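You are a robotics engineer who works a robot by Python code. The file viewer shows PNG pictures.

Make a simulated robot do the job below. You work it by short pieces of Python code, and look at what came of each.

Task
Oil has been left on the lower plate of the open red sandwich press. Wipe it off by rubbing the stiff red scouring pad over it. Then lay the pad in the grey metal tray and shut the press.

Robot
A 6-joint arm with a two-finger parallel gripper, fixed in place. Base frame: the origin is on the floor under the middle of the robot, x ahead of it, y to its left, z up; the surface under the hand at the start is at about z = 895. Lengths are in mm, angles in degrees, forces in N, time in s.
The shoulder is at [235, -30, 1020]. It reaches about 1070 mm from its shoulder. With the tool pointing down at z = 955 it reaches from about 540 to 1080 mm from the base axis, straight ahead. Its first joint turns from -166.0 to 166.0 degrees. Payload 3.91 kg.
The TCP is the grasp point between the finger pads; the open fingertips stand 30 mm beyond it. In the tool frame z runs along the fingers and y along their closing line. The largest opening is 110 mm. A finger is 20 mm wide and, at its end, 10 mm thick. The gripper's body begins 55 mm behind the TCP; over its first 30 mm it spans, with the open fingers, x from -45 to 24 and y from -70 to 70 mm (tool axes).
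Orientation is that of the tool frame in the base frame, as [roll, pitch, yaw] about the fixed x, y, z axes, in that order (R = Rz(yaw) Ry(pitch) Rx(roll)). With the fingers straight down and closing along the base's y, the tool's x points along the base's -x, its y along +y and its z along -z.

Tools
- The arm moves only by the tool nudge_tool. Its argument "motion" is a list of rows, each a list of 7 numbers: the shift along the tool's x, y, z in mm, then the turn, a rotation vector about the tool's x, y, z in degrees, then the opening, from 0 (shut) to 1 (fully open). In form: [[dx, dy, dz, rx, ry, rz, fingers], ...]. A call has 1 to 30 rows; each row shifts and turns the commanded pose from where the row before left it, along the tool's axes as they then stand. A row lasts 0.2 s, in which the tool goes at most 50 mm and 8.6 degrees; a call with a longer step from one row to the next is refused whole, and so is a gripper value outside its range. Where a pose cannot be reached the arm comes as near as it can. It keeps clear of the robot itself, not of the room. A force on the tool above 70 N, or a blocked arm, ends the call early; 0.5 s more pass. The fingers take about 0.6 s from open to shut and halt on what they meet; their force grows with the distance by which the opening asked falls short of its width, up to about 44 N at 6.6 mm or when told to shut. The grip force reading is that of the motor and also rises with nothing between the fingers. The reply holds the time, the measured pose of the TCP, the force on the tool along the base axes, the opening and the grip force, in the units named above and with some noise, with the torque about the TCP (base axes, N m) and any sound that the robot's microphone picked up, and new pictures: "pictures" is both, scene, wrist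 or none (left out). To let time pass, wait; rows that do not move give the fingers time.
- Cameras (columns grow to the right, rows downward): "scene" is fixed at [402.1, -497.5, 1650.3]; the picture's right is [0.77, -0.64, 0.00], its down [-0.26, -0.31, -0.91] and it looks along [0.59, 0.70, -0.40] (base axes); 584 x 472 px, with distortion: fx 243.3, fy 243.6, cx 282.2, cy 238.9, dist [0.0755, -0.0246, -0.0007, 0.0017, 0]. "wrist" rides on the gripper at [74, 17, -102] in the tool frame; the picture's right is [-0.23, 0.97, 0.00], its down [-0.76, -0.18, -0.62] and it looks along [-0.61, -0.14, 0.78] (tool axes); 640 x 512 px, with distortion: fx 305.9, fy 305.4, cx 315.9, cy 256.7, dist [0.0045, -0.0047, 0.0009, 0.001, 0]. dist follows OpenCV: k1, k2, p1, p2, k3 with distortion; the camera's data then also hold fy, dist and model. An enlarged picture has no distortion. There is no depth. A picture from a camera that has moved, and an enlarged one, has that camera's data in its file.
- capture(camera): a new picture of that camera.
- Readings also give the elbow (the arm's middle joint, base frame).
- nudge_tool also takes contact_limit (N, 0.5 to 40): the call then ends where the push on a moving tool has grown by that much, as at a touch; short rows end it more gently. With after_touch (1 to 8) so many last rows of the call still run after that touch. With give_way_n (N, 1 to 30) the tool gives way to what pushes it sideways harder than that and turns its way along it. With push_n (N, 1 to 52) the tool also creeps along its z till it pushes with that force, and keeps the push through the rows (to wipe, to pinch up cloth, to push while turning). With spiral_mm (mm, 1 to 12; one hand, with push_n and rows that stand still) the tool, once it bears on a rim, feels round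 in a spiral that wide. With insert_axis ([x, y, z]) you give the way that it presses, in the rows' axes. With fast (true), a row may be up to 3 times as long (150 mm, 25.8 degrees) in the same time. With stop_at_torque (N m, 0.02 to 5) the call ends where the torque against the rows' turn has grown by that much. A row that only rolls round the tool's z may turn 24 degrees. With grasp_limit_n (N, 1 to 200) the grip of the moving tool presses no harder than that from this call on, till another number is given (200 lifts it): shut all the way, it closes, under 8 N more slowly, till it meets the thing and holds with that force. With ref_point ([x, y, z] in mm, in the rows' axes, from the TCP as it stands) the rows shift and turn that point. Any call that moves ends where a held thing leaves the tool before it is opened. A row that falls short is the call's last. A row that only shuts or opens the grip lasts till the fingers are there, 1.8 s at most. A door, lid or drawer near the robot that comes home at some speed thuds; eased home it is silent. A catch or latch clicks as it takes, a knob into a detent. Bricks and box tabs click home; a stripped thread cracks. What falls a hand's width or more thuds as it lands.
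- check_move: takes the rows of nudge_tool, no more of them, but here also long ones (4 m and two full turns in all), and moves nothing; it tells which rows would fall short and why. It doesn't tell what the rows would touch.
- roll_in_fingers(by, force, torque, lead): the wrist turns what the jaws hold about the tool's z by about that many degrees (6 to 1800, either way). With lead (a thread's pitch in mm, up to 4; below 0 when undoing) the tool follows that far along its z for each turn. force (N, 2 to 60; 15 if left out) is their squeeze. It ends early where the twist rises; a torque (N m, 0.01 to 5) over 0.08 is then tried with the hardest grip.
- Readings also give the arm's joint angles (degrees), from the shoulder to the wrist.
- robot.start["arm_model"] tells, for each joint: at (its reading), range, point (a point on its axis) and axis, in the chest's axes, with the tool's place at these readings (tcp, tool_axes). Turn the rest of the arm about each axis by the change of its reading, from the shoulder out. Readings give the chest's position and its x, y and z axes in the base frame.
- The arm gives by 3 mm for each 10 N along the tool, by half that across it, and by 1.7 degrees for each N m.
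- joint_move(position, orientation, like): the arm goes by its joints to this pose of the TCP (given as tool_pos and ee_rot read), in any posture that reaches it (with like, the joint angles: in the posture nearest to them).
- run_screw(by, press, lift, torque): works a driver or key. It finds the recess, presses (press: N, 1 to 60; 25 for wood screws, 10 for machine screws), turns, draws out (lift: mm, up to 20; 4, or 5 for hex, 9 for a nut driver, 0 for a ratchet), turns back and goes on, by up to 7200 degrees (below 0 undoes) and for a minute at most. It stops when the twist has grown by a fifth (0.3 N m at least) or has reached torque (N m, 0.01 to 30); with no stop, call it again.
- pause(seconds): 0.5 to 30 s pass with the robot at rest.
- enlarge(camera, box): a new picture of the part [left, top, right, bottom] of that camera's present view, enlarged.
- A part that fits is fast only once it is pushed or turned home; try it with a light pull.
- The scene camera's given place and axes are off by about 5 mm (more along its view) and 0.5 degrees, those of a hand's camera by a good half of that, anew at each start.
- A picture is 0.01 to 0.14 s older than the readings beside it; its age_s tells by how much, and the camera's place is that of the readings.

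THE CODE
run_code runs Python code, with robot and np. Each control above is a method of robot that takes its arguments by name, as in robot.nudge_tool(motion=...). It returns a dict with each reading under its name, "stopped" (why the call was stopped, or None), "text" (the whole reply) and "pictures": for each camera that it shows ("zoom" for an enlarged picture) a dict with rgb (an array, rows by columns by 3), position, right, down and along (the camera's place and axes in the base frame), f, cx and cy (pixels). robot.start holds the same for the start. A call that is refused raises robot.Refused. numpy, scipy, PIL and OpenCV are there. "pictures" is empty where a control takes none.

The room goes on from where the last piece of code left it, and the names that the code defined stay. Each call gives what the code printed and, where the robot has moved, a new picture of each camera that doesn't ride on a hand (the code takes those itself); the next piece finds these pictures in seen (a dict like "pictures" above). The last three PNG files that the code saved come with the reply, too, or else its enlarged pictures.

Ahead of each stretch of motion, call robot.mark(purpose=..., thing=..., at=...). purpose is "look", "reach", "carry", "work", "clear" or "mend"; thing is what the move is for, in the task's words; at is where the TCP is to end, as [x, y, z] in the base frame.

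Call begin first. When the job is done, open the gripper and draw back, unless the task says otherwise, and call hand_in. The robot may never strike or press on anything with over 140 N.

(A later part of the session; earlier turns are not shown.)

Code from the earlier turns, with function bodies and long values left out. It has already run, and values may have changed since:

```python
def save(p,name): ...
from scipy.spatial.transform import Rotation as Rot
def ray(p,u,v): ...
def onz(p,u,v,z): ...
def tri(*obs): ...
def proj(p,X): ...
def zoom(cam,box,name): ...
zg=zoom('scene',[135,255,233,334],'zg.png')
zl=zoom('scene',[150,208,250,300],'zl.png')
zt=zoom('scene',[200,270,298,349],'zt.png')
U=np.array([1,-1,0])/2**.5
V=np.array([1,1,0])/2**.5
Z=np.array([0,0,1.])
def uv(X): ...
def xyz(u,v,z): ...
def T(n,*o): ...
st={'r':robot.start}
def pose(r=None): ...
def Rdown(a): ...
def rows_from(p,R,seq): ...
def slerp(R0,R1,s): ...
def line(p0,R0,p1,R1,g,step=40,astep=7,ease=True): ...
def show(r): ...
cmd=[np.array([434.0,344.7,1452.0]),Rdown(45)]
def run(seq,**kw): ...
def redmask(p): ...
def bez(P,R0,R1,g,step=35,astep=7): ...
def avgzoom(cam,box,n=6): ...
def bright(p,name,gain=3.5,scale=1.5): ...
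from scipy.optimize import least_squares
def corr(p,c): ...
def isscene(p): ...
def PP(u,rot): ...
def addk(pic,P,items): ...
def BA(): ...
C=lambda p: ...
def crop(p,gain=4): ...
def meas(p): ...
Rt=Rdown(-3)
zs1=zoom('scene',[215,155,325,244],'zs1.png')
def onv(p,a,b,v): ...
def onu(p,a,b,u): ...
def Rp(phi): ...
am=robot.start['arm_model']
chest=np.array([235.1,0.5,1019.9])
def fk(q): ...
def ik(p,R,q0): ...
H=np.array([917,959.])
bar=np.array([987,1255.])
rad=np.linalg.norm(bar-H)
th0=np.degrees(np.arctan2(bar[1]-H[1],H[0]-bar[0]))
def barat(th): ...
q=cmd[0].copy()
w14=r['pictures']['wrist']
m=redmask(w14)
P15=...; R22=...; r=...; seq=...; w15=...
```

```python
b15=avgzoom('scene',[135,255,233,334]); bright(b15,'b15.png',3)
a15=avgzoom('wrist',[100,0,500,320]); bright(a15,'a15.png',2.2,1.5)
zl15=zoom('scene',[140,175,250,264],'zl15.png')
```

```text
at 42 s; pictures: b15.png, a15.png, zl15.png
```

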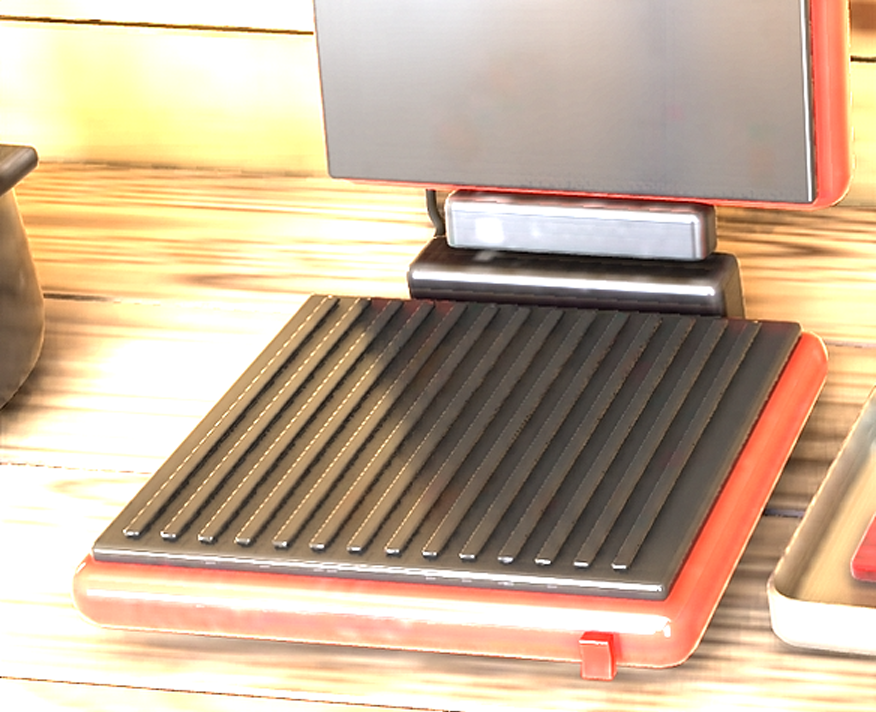

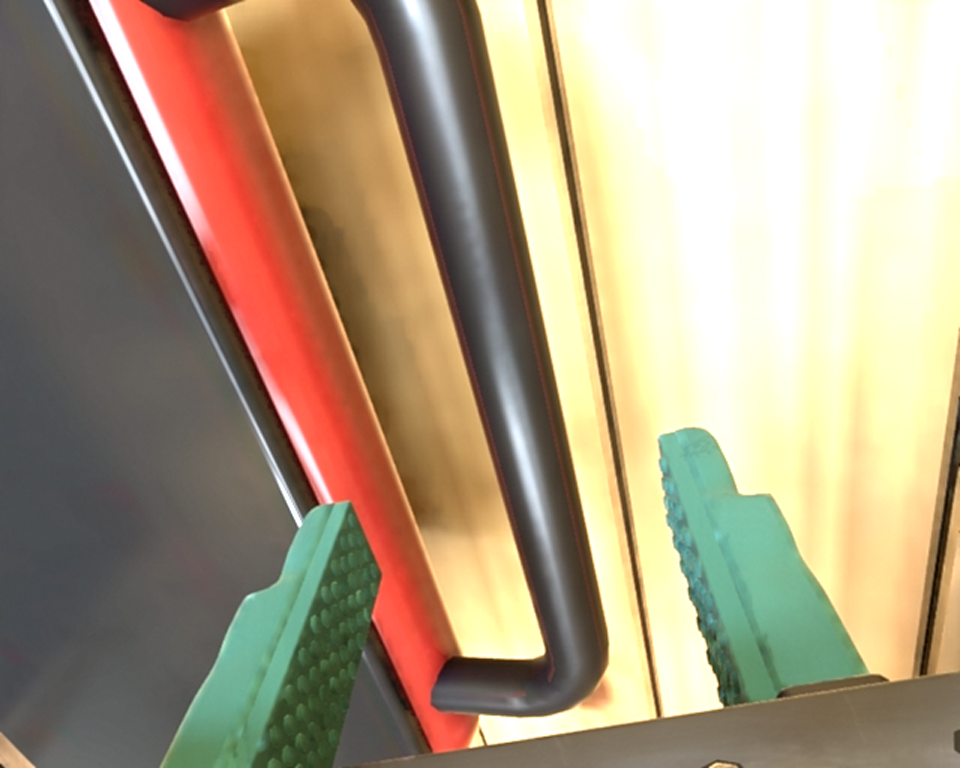

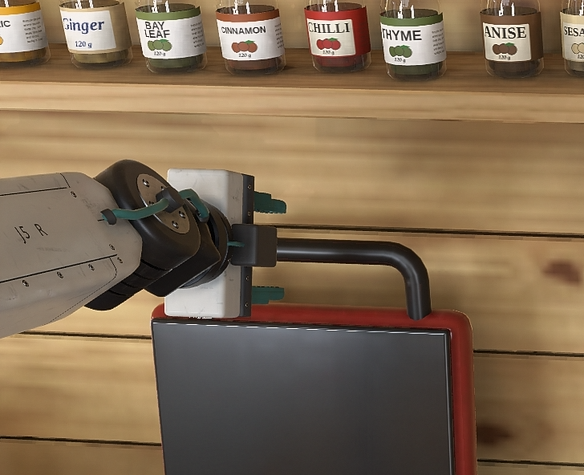

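```python
A=C(a15)
T('right leg root',(A,447/1.5,686/1.5),(C(zl),391,136))
T('right bend',(A,563/1.5,681/1.5),(C(zl),380,85))
for v in (975,985,995):
    print(v,[uv(onv(A,a/1.5,b/1.5,v)) for a,b in [(393,100),(501,100),(447,100),(565,600),(500,687)]])
print('lid plate top edge',uv(onv(A,160/1.5,235/1.5,957)),'lid back top',uv(onv(A,330/1.5,300/1.5,995)))
print('shelf/wall',uv(onv(C(w15),555,140,1070)),uv(onv(C(w15),555,140,1055)))
p,R=P15
print(proj(C(zl15),[p+R@np.array(t) for t in [(-10,36,30),(-10,-36,30),(-22,62,-110),(-22,-62,-110),(22,62,-110)]]))
```

```text
right leg root [ 237.8  975.  1203.4] [2.9 2.9]
right bend [ 231.   978.4 1252. ] [2.5 2.5]
975 [array([  59.1,  975. , 1254.4]), array([  63.8,  975. , 1277.9]), array([  61.5,  975. , 1266.4]), array([ 190.2,  975. , 1265.2]), array([ 233.7,  975. , 1230.7])]
985 [array([  59.4,  985. , 1248.3]), array([  64.3,  985. , 1273.4]), array([  61.9,  985. , 1261.2]), array([ 198.7,  985. , 1259.9]), array([ 245. ,  985. , 1223.2])]
995 [array([  59.7,  995. , 1242.3]), array([  64.9,  995. , 1268.9]), array([  62.3,  995. , 1255.9]), array([ 207.2,  995. , 1254.5]), array([ 256.3,  995. , 1215.7])]
lid plate top edge [  71.2  957.  1194.1] lid back top [ 100.3  995.  1203.9]
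shelf/wall [ 159.  1070.  1400.6] [ 152.9 1055.  1397.6]
[[283.7 206.2]
 [282.1 290.9]
 [215.7 157.9]
 [212.7 324.8]
 [159.1 156.6]]
at 42 s; pictures: none, as the robot has not moved
```

```python
bar=np.array([983,1260.]); G=xyz(130,*bar)-R22[:,2]*6
robot.mark(purpose='reach',thing='handle of the sandwich press lid',at=list(G))
r=run(line(cmd[0],R22,G,R22,0.45,step=20),pictures='wrist'); w16=r['pictures']['wrist']; bright(w16,'w16.png',2); P16=pose()
zl16=zoom('scene',[150,185,248,264],'zl16.png')
```

```text
stopped: None | t 43.5 uvz [ 129.5  978.9 1262.3] rot [112.0, 0.0, 135.0] F(uvz) [ 0.2 -1.2  0.9] T [0.0, 0.02, 0.02] open 49.8 grip 0.0 q [-50.1, 24.7, 0.0, 77.9, -26.5, 10.8, 118.0]
at 43 s; pictures: scene, w16.png, zl16.png
```

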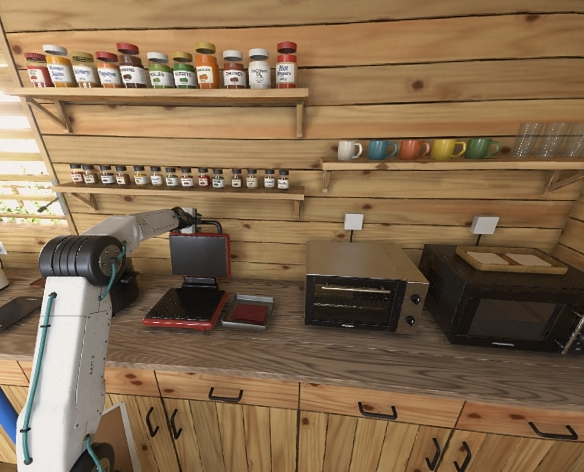

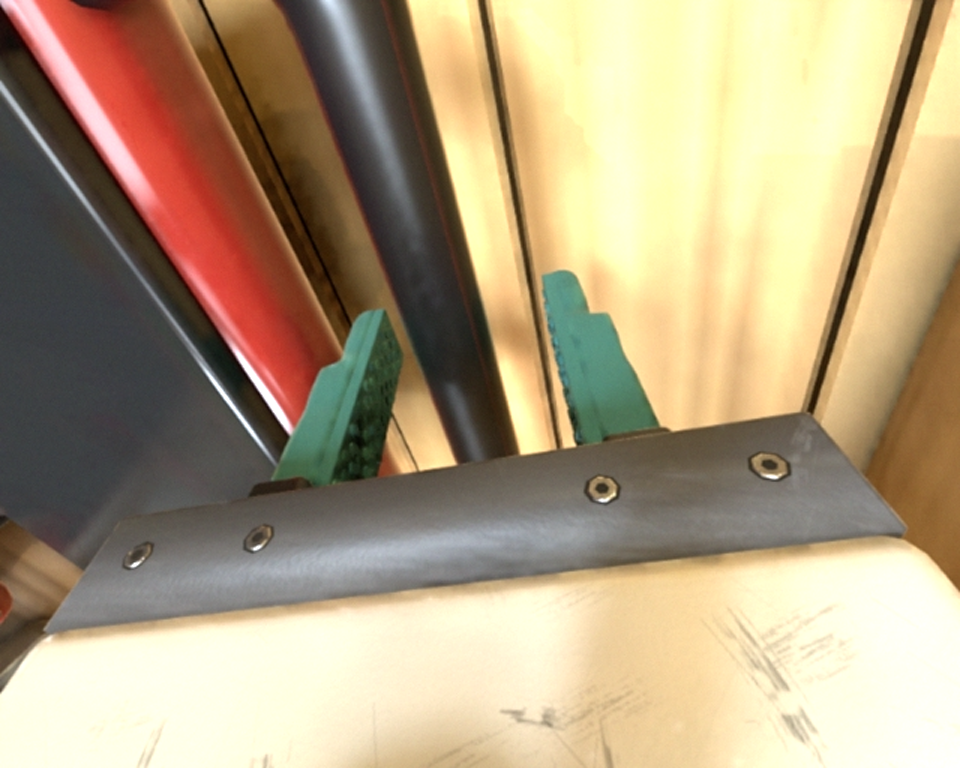

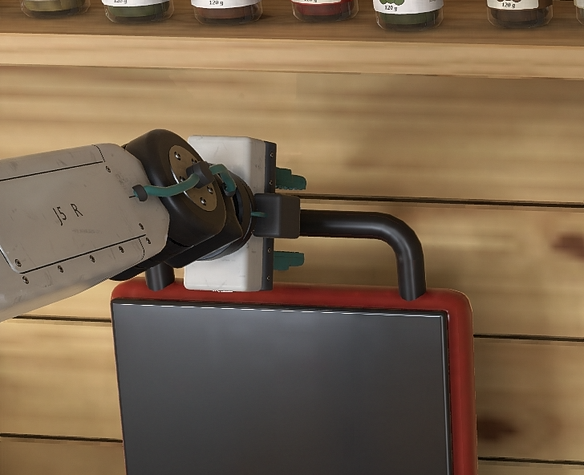

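```python
def barfit(pic,P,pts,D=20.5):
    p,R=P; an=[]
    for a,b in pts:
        o,d=ray(C(pic),a,b); o=R.T@(o-p); d=R.T@d; an.append(np.arctan2(d[1],d[2]))
    an=np.array(an); print(np.degrees(an))
    l,r_=an[0::2].mean(),an[1::2].mean(); dist=D/2/np.sin((r_-l)/2); m=(l+r_)/2
    return o[1]+dist*np.sin(m),o[2]+dist*np.cos(m)
for D in (20,21,22):
    a=barfit(w16,P16,np.array([(319,100),(431,100),(437,410),(506,400)])/1.5,D)
    b=barfit(a15,P15,np.array([(393,100),(501,100),(531,600),(599,600)])/1.5,D)
    print(D,a,uv(P16[0]+P16[1]@np.r_[0,a]),b,uv(P15[0]+P15[1]@np.r_[0,b]))
```

```text
[-17.6  -6.5 -17.7  -6.6]
[-9.  -2.4 -9.3 -2.9]
20 (np.float64(1.4239292016300773), np.float64(-1.7315175972530739)) [ 129.5  977.8 1264.3] (np.float64(6.477906154932871), np.float64(69.64182396217831)) [ 129.4  971.2 1267.9]
[-17.6  -6.5 -17.7  -6.6]
[-9.  -2.4 -9.3 -2.9]
21 (np.float64(0.3439481058119611), np.float64(3.317106280565241)) [ 129.5  982.1 1261.4] (np.float64(5.580416610721855), np.float64(78.32961521357936)) [ 129.4  978.9 1263.8]
[-17.6  -6.5 -17.7  -6.6]
[-9.  -2.4 -9.3 -2.9]
22 (np.float64(-0.7360329900061551), np.float64(8.365730158383542)) [ 129.5  986.4 1258.5] (np.float64(4.682927066510835), np.float64(87.01740646498044)) [ 129.4  986.6 1259.7]
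at 43 s; pictures: none, as the robot has not moved
```

```python
bar=np.array([983,1260.]); H=np.array([916,959.]); rad=np.linalg.norm(bar-H); th0=np.degrees(np.arctan2(bar[1]-H[1],H[0]-bar[0])); print(rad,th0)
def arcpose(th,g=0):
    s=(th0-th)/101.3; phi=22+44*s; R=Rp(phi); return (barat(th)-R[:,2]*6,R,g)
def arc(a,b,n): return [arcpose(a+(b-a)*(s*s*(3-2*s))) for s in np.arange(1,n+1)/n]
robot.mark(purpose='reach',thing='handle of the sandwich press lid',at=list(G))
r=run([(G,R22,0),(G,R22,0)],grasp_limit_n=14)
if 15<r['opening']<25:
    robot.mark(purpose='work',thing='shut the sandwich press',at=list(arcpose(th0-101.3)[0]))
    seq=arc(th0,65,16)
    print(robot.check_move(motion=rows_from(*cmd,seq))['text'])
    r=run(seq,pictures='wrist'); w17=r['pictures']['wrist']; bright(w17,'w17.png',2); P17=pose()
    zl17=zoom('scene',[120,200,280,335],'zl17.png')
```

```text
308.36666486505965 102.54896098989374
stopped: None | t 46.2 uvz [ 130.1  977.5 1261.9] rot [112.1, -0.3, 134.8] F(uvz) [ 0.3 -2.8  0.4] T [-0.07, 0.13, 0.0] open 21.8 grip 12.3 q [-50.1, 24.6, 0.0, 78.3, -27.6, 10.5, 119.4]
every row is in reach
stopped: None | t 49.8 uvz [ 131.7  779.7 1243.5] rot [128.0, -0.3, 135.2] F(uvz) [-0.2 -0.8 -0.8] T [0.14, -0.11, 0.03] open 21.8 grip 12.9 q [-51.7, 1.5, 0.0, 104.5, -12.9, 22.7, 106.2]
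at 50 s; pictures: scene, w17.png, zl17.png
```

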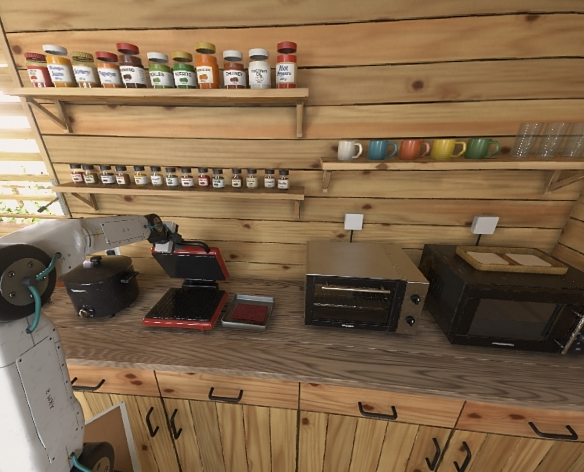

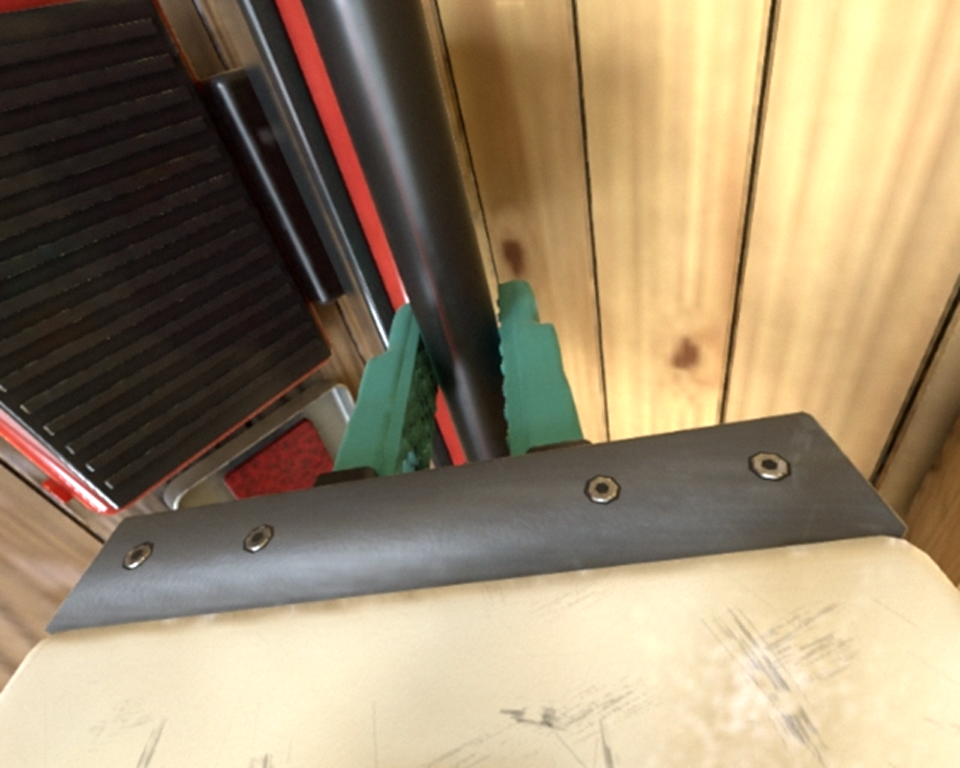

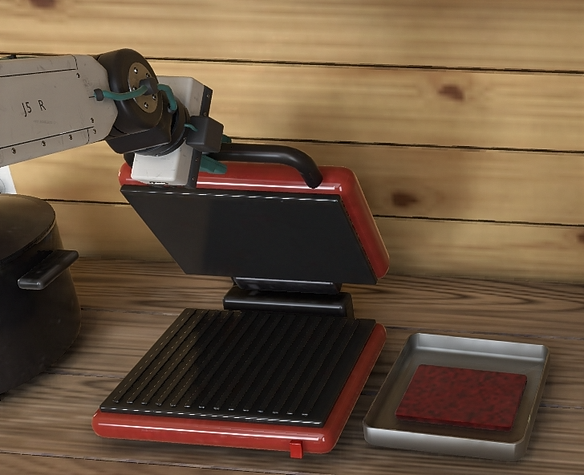

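```python
print(barfit(w17,P17,np.array([(339,100),(452,100),(447,400),(488,280)])/1.5,22))
robot.mark(purpose='work',thing='shut the sandwich press',at=list(arcpose(th0-101.3)[0]))
seq=arc(65,7,22)
print(robot.check_move(motion=rows_from(*cmd,seq))['text'])
r=run(seq,pictures='wrist'); w18=r['pictures']['wrist']; bright(w18,'w18.png',2); P18=pose()
zl18=zoom('scene',[120,230,260,345],'zl18.png')
```

```text
[-15.6  -4.2 -15.5  -4.9]
(np.float64(4.042735849011407), np.float64(11.58008462942901))
every row is in reach
stopped: None | t 54.4 uvz [ 130.1  608.5 1003.1] rot [153.2, 0.2, 135.2] F(uvz) [-5.5  4.8 -3.8] T [0.01, -0.1, -0.04] open 21.8 grip 13.2 q [-53.7, -1.1, 0.0, 134.3, -11.4, 20.5, 108.2]
at 54 s; pictures: scene, w18.png, zl18.png
```

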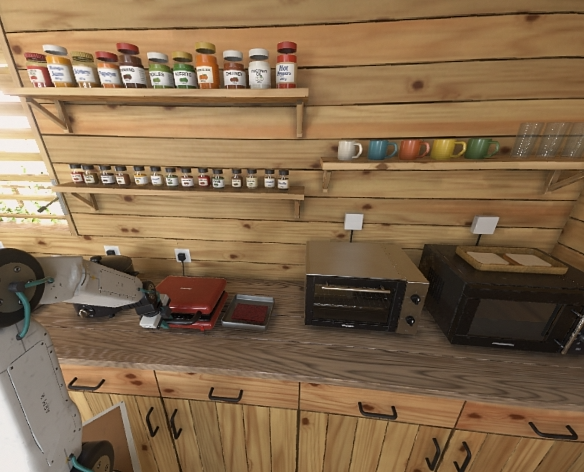

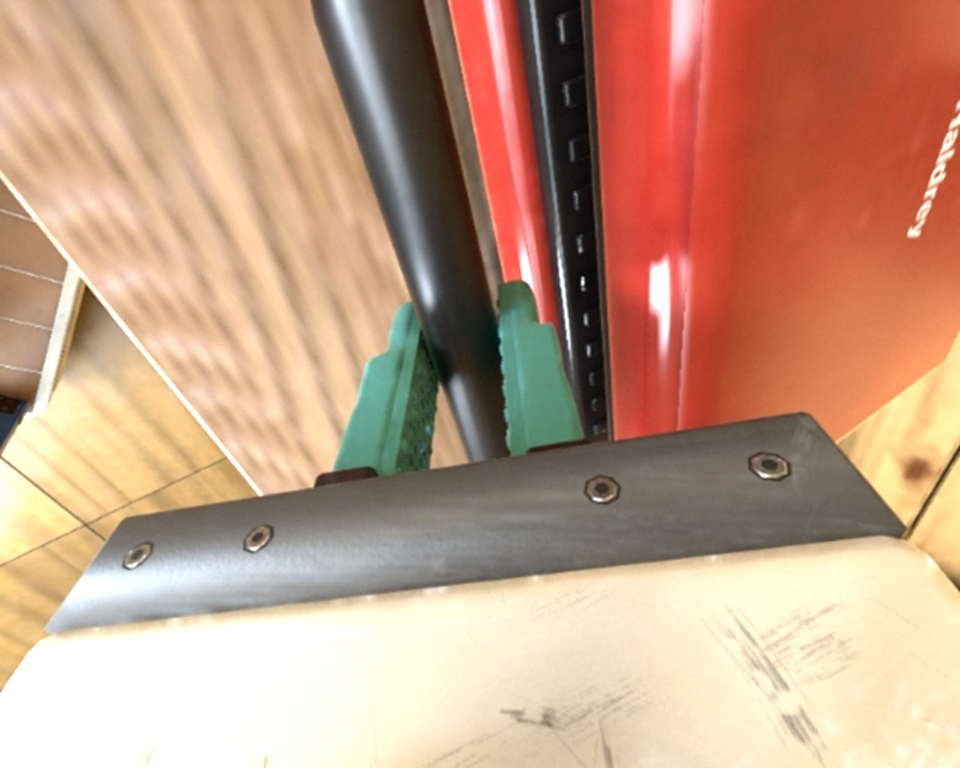

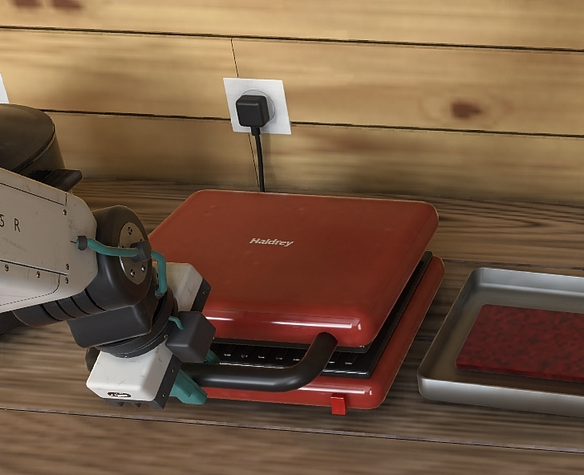

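```python
robot.mark(purpose='work',thing='shut the sandwich press',at=list(arcpose(1)[0]))
Rl=cmd[1]
ths=[6.3,5.5,4.7,3.9,3.2,2.6,2.1,1.6,1.2,0.8,0.4,0,-0.4,-0.8,-1.2,-1.6]
seq=[(barat(t)-Rl[:,2]*6+(-U*1.5+V*1.0)*min(1,(i+1)/4),Rl,0) for i,t in enumerate(ths)]
r=run(seq,contact_limit=9,pictures='wrist'); print(r['text']); w19=r['pictures']['wrist']; bright(w19,'w19.png',1.5)
zl19=zoom('scene',[135,265,233,344],'zl19.png')
```

```text
stopped: stopped in row 5: the force on the tool changed by as much as was asked; the commanded pose now lies on the row's line, as far along as the tool got | t 55.9 uvz [130.2 608.  993.1] rot [153.4, 0.4, 135.0] F(uvz) [ 2.1 -0.7 -3.4] T [-0.05, 0.1, 0.0] open 21.8 grip 12.8 q [-53.8, 0.0, 0.0, 135.0, -12.7, 19.1, 109.7]
clock: 55.9
tool_pos: [522.0, 337.8, 993.1]
ee_rot: [153.4, 0.4, 135.0]
contact_force: [1.0, -2.0, -3.4]
torque: [-0.05, 0.1, 0.0]
opening: 21.8
grasp_force: 12.8
joint angles: [-53.8, 0.0, 0.0, 135.0, -12.7, 19.1, 109.7]
elbow: [262.7, 6.6, 1450.4]
joints allow a turn about the tool's z of: [60.0, -280.0]
chest position: [235.2, 0.5, 1019.9]
chest axes: [[1.0, -0.0001, -0.0002], [0.0001, 1.0, 0.0], [0.0002, 0.0, 1.0]]
heard: thud
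stopped in row 5: the force on the tool changed by as much as was asked; the commanded pose now lies on the row's line, as far along as the tool got
at 56 s; pictures: scene, w19.png, zl19.png
```

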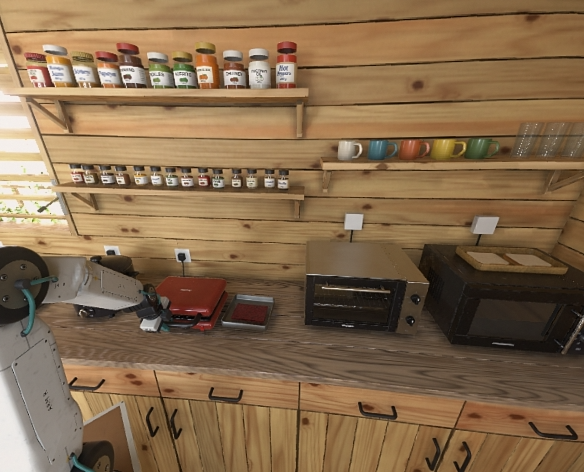

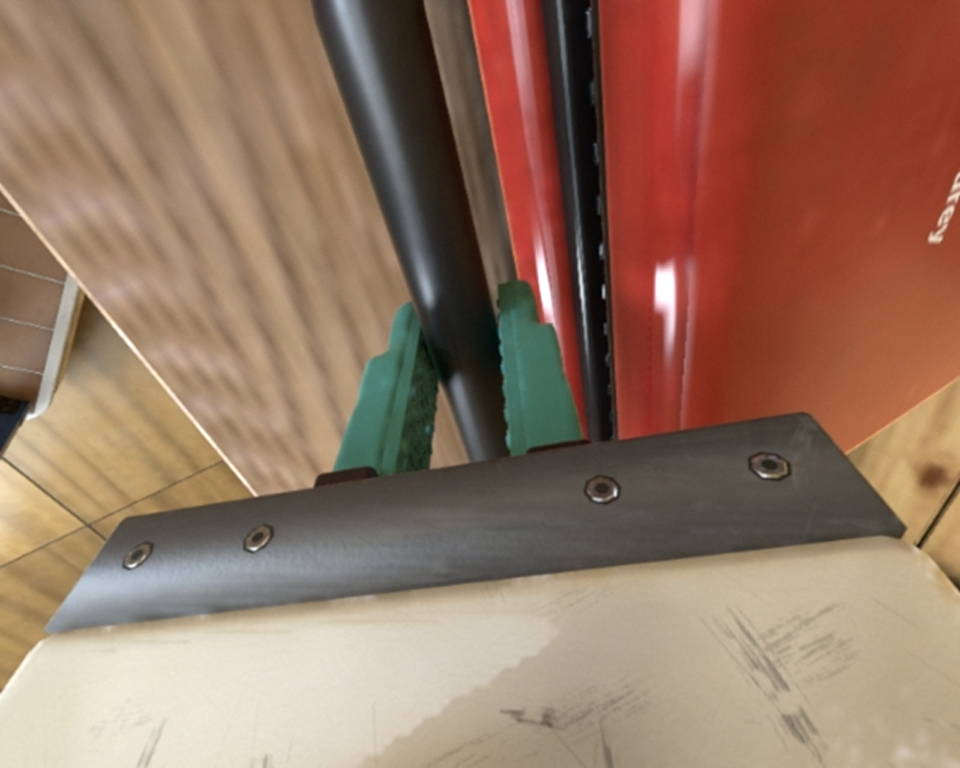

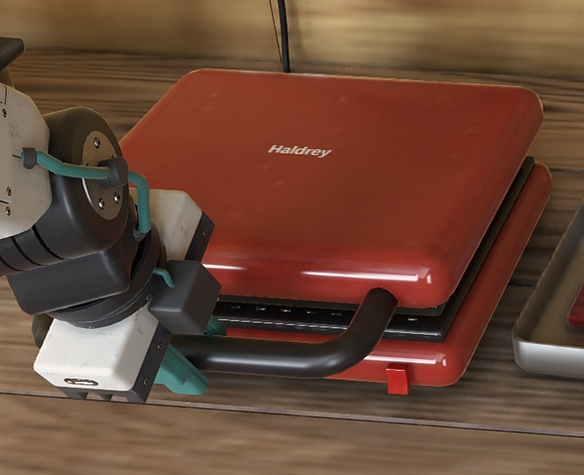

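```python
c19=avgzoom('scene',[180,272,240,335]); bright(c19,'c19.png',2.2,2)
a19=avgzoom('wrist',[280,0,640,290]); bright(a19,'a19.png',2,1.5)
print(c19['rgb'].shape)
# front lower edge of the upper plate, wrist view
for w in (w18,w19):
    print([uv(onv(C(w),a/1.5,b/1.5,679)) for a,b in ([(592,100),(607,400)] if w is w18 else [(596,100),(611,400)])])
print([uv(onv(C(w19),a/1.5,b/1.5,679)) for a,b in [(565,100),(580,240)]])
```

```text
(475, 584, 3)
[array([ 81.7, 679. , 977.9]), array([201.8, 679. , 975.4])]
[array([ 83.1, 679. , 966.4]), array([203.3, 679. , 965. ])]
[array([ 83.2, 679. , 950.7]), array([130. , 679. , 952.1])]
at 56 s; pictures: c19.png, a19.png
```

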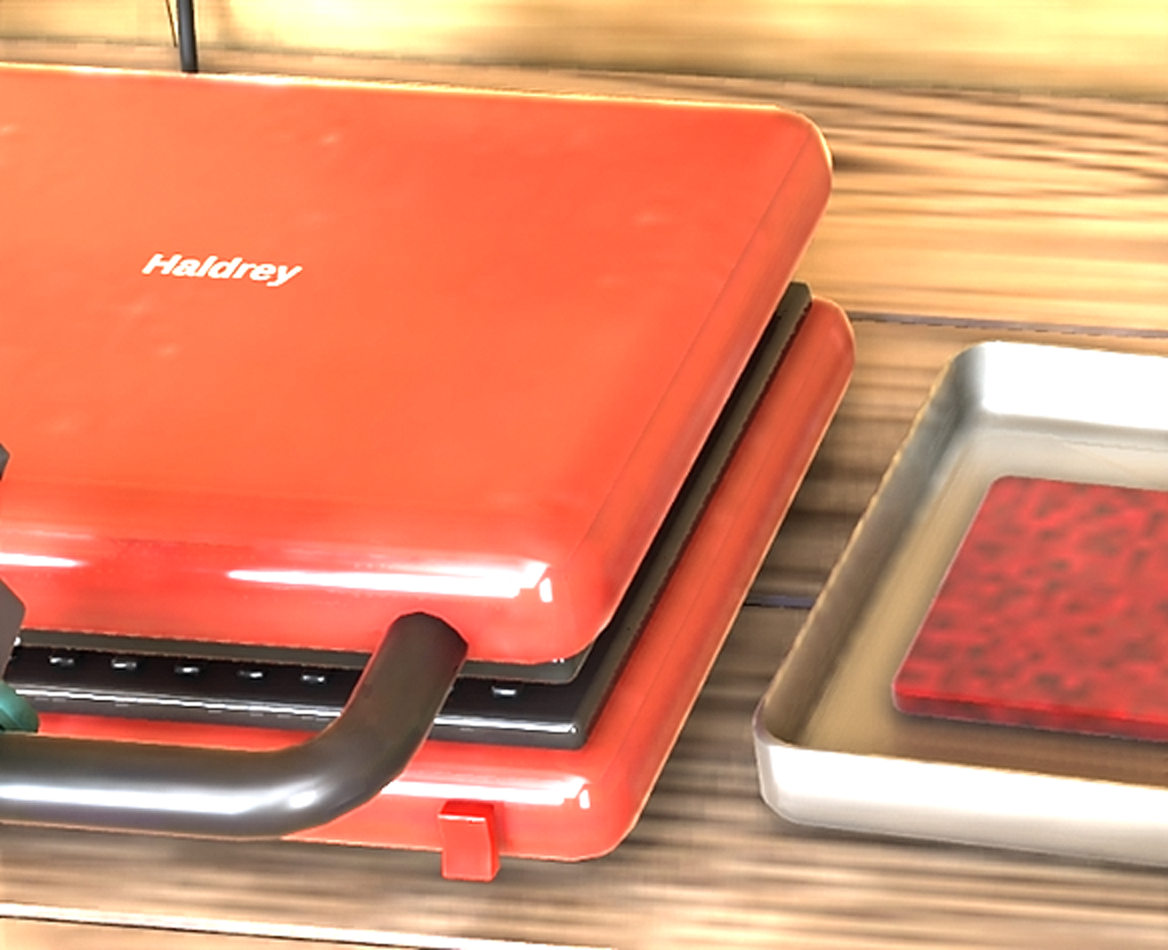

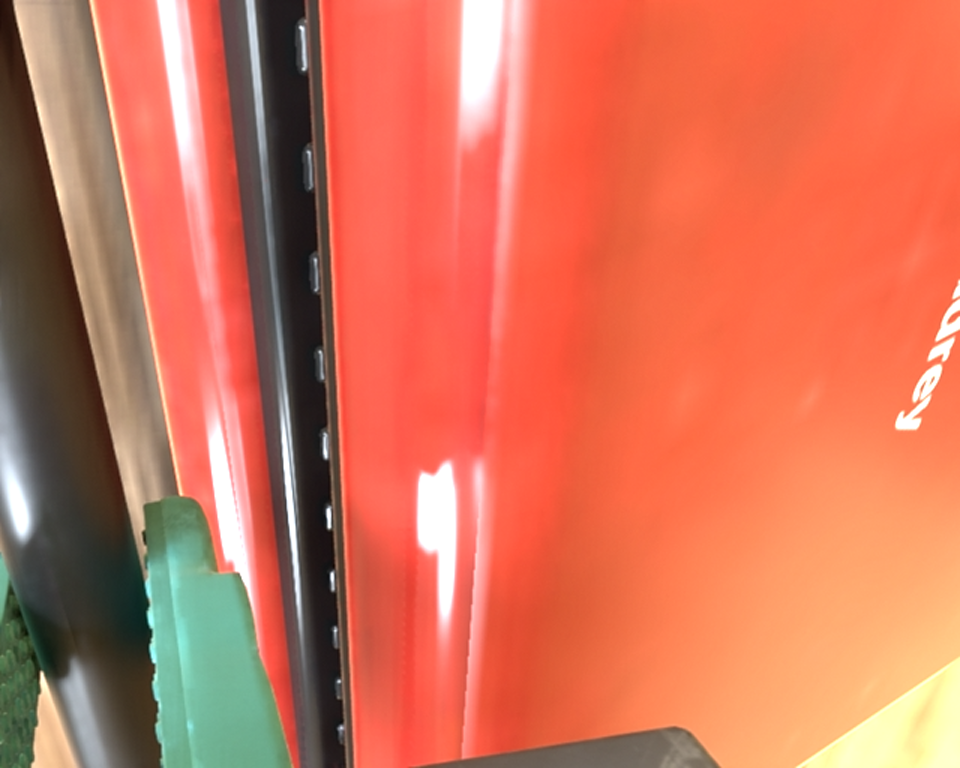

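```python
Cc=C(c19)
def slope(pts,u):
    P=np.array([uv(onu(Cc,a/2,b/2,u)) for a,b in pts]); print(P, 'tilt',np.degrees(np.arctan(-np.polyfit(P[:,1],P[:,2],1)[0])))
slope([(806,138),(590,555)],262)
slope([(835,330),(640,705)],270)
a=c19['f32']; red=(a[...,0]>1.9*a[...,1])&(a[...,0]>45)
lid=[];base_in=[];base_out=[]
for y in range(150,300,6):
    row=red[y]; xs=np.where(row[:-1]&~row[1:])[0]; xs=xs[xs>290]; lid.append((2*xs[0]+1,2*y))
for y in range(200,350,6):
    row=red[y]; xs=np.where(~row[:-1]&row[1:])[0]; xs=xs[xs>295]; base_in.append((2*xs[0]+1,2*y))
for pts,u in ((lid,274),(base_in,267)):
    P=np.array([uv(onu(Cc,a_/2,b/2,u)) for a_,b in pts]); print(P[0],P[-1],'tilt',np.degrees(np.arctan(-np.polyfit(P[:,1],P[:,2],1)[0])))
print('corners',uv(onv(Cc,572/2,683/2,679)),uv(onv(Cc,578/2,727/2,679)))
print('top back',uv(onv(Cc,500/2,90/2,880)),uv(onv(Cc,500/2,90/2,872)),'top front',uv(onv(Cc,400/2,545/2,685)))
```

```text
[[262.  905.5 983.5]
 [262.  710.5 976.8]] tilt -1.964820597892253
[[270.  890.8 920. ]
 [270.  710.5 925. ]] tilt 1.5721628184691523
[274.  833.6 973.4] [274.  702.1 973.5] tilt -0.12445007263900695
[267.  803.1 958.8] [267.  700.6 939.5] tilt 0.2251174114631636
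corners [266.7 679.  960.2] [266.4 679.  945.1]
top back [ 174.3  880.  1013. ] [ 178.2  872.  1018.3] top front [221.8 685.  998.2]
at 56 s; pictures: none, as the robot has not moved
```

```python
q=cmd[0].copy(); end=q-Rl[:,2]*130+Z*70
robot.mark(purpose='clear',thing='handle of the sandwich press lid',at=list(end))
seq=[(q,Rl,0.4)]+bez([q,q-Rl[:,2]*100,end],Rl,Rl,lambda s:float(np.clip(0.4+(s-0.3)*1.0,0.4,1)),step=35)
print(robot.check_move(motion=rows_from(*cmd,seq))['text'])
r=run(seq,pictures='wrist'); print(r['text']); w20=r['pictures']['wrist']; save(w20,'w20.png')
z20=zoom('scene',[125,255,285,360],'z20.png')
c20=avgzoom('scene',[180,272,240,335]); bright(c20,'c20.png',2.2,2)
```

```text
every row is in reach
stopped: None | t 59.1 uvz [ 127.3  550.6 1178.2] rot [153.5, 0.3, 135.2] F(uvz) [-0.6 -0.3  0.6] T [0.0, 0.01, -0.03] open 109.8 grip 0.3 q [-55.8, -19.8, 0.0, 125.5, -6.6, 48.4, 103.8]
clock: 59.1
tool_pos: [479.3, 299.3, 1178.2]
ee_rot: [153.5, 0.3, 135.2]
contact_force: [-0.6, 0.2, 0.6]
torque: [0.0, 0.01, -0.03]
opening: 109.8
grasp_force: 0.3
joint angles: [-55.8, -19.8, 0.0, 125.5, -6.6, 48.4, 103.8]
elbow: [173.1, -116.9, 1439.2]
joints allow a turn about the tool's z of: [60.0, -270.0]
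chest position: [235.1, 0.5, 1019.9]
chest axes: [[1.0, 0.0, -0.0001], [0.0, 1.0, 0.0], [0.0001, 0.0, 1.0]]
at 59 s; pictures: scene, w20.png, z20.png, c20.png
```

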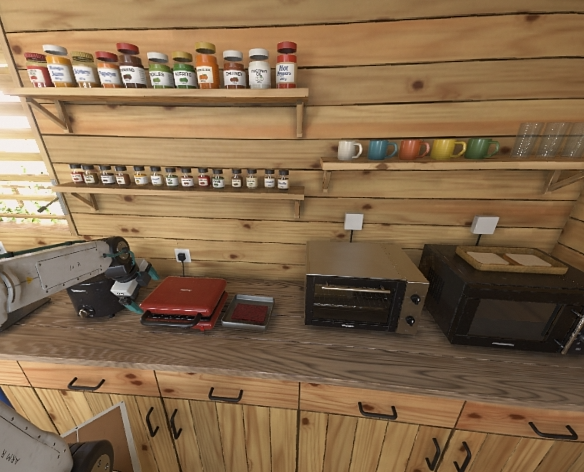

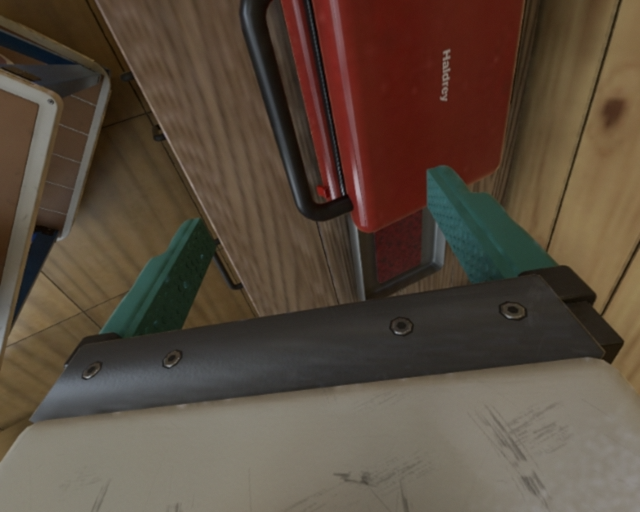

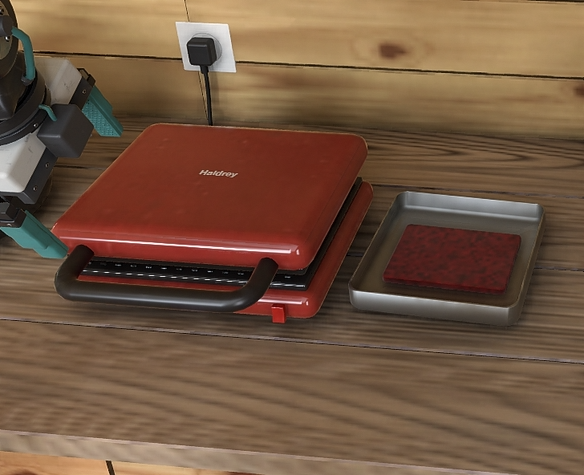

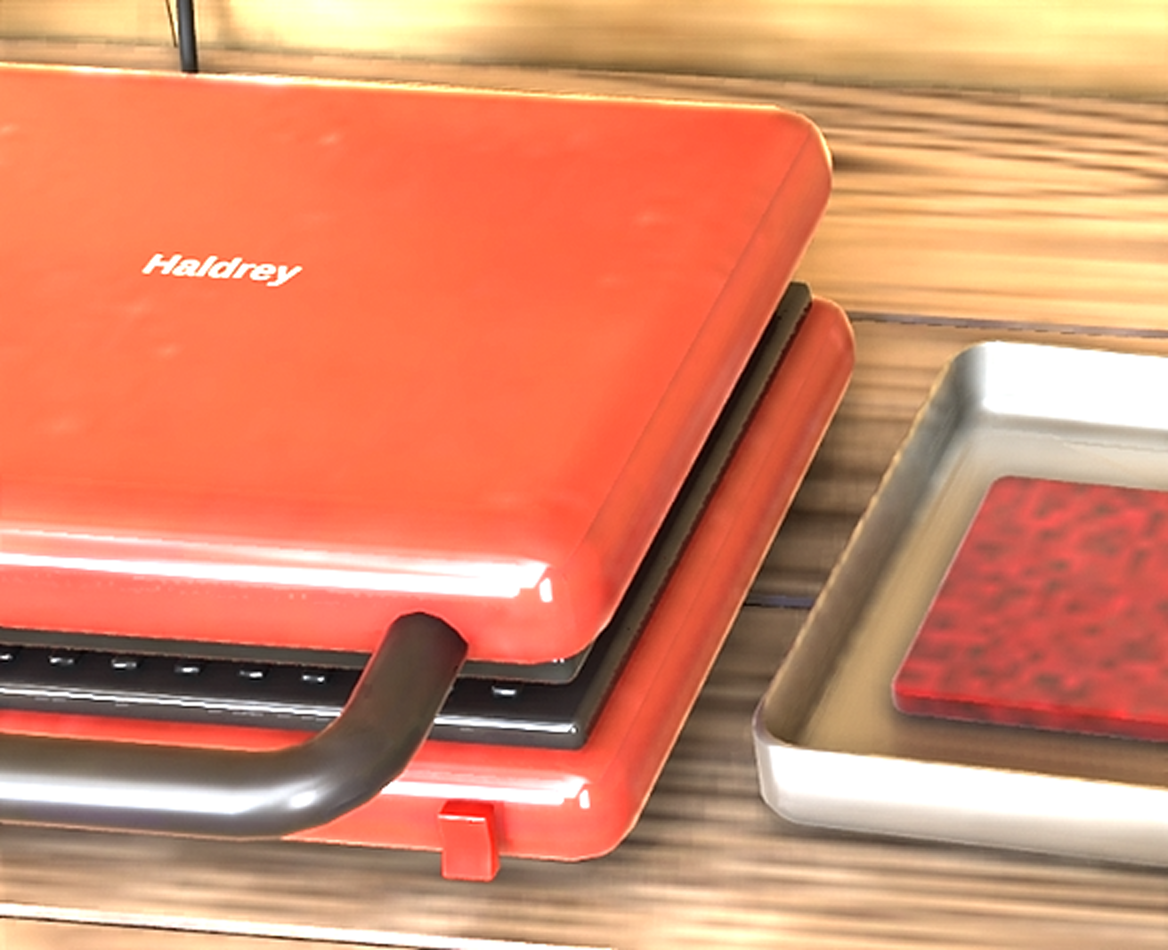

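Request:
hand_in()

```text
Handed in.
```

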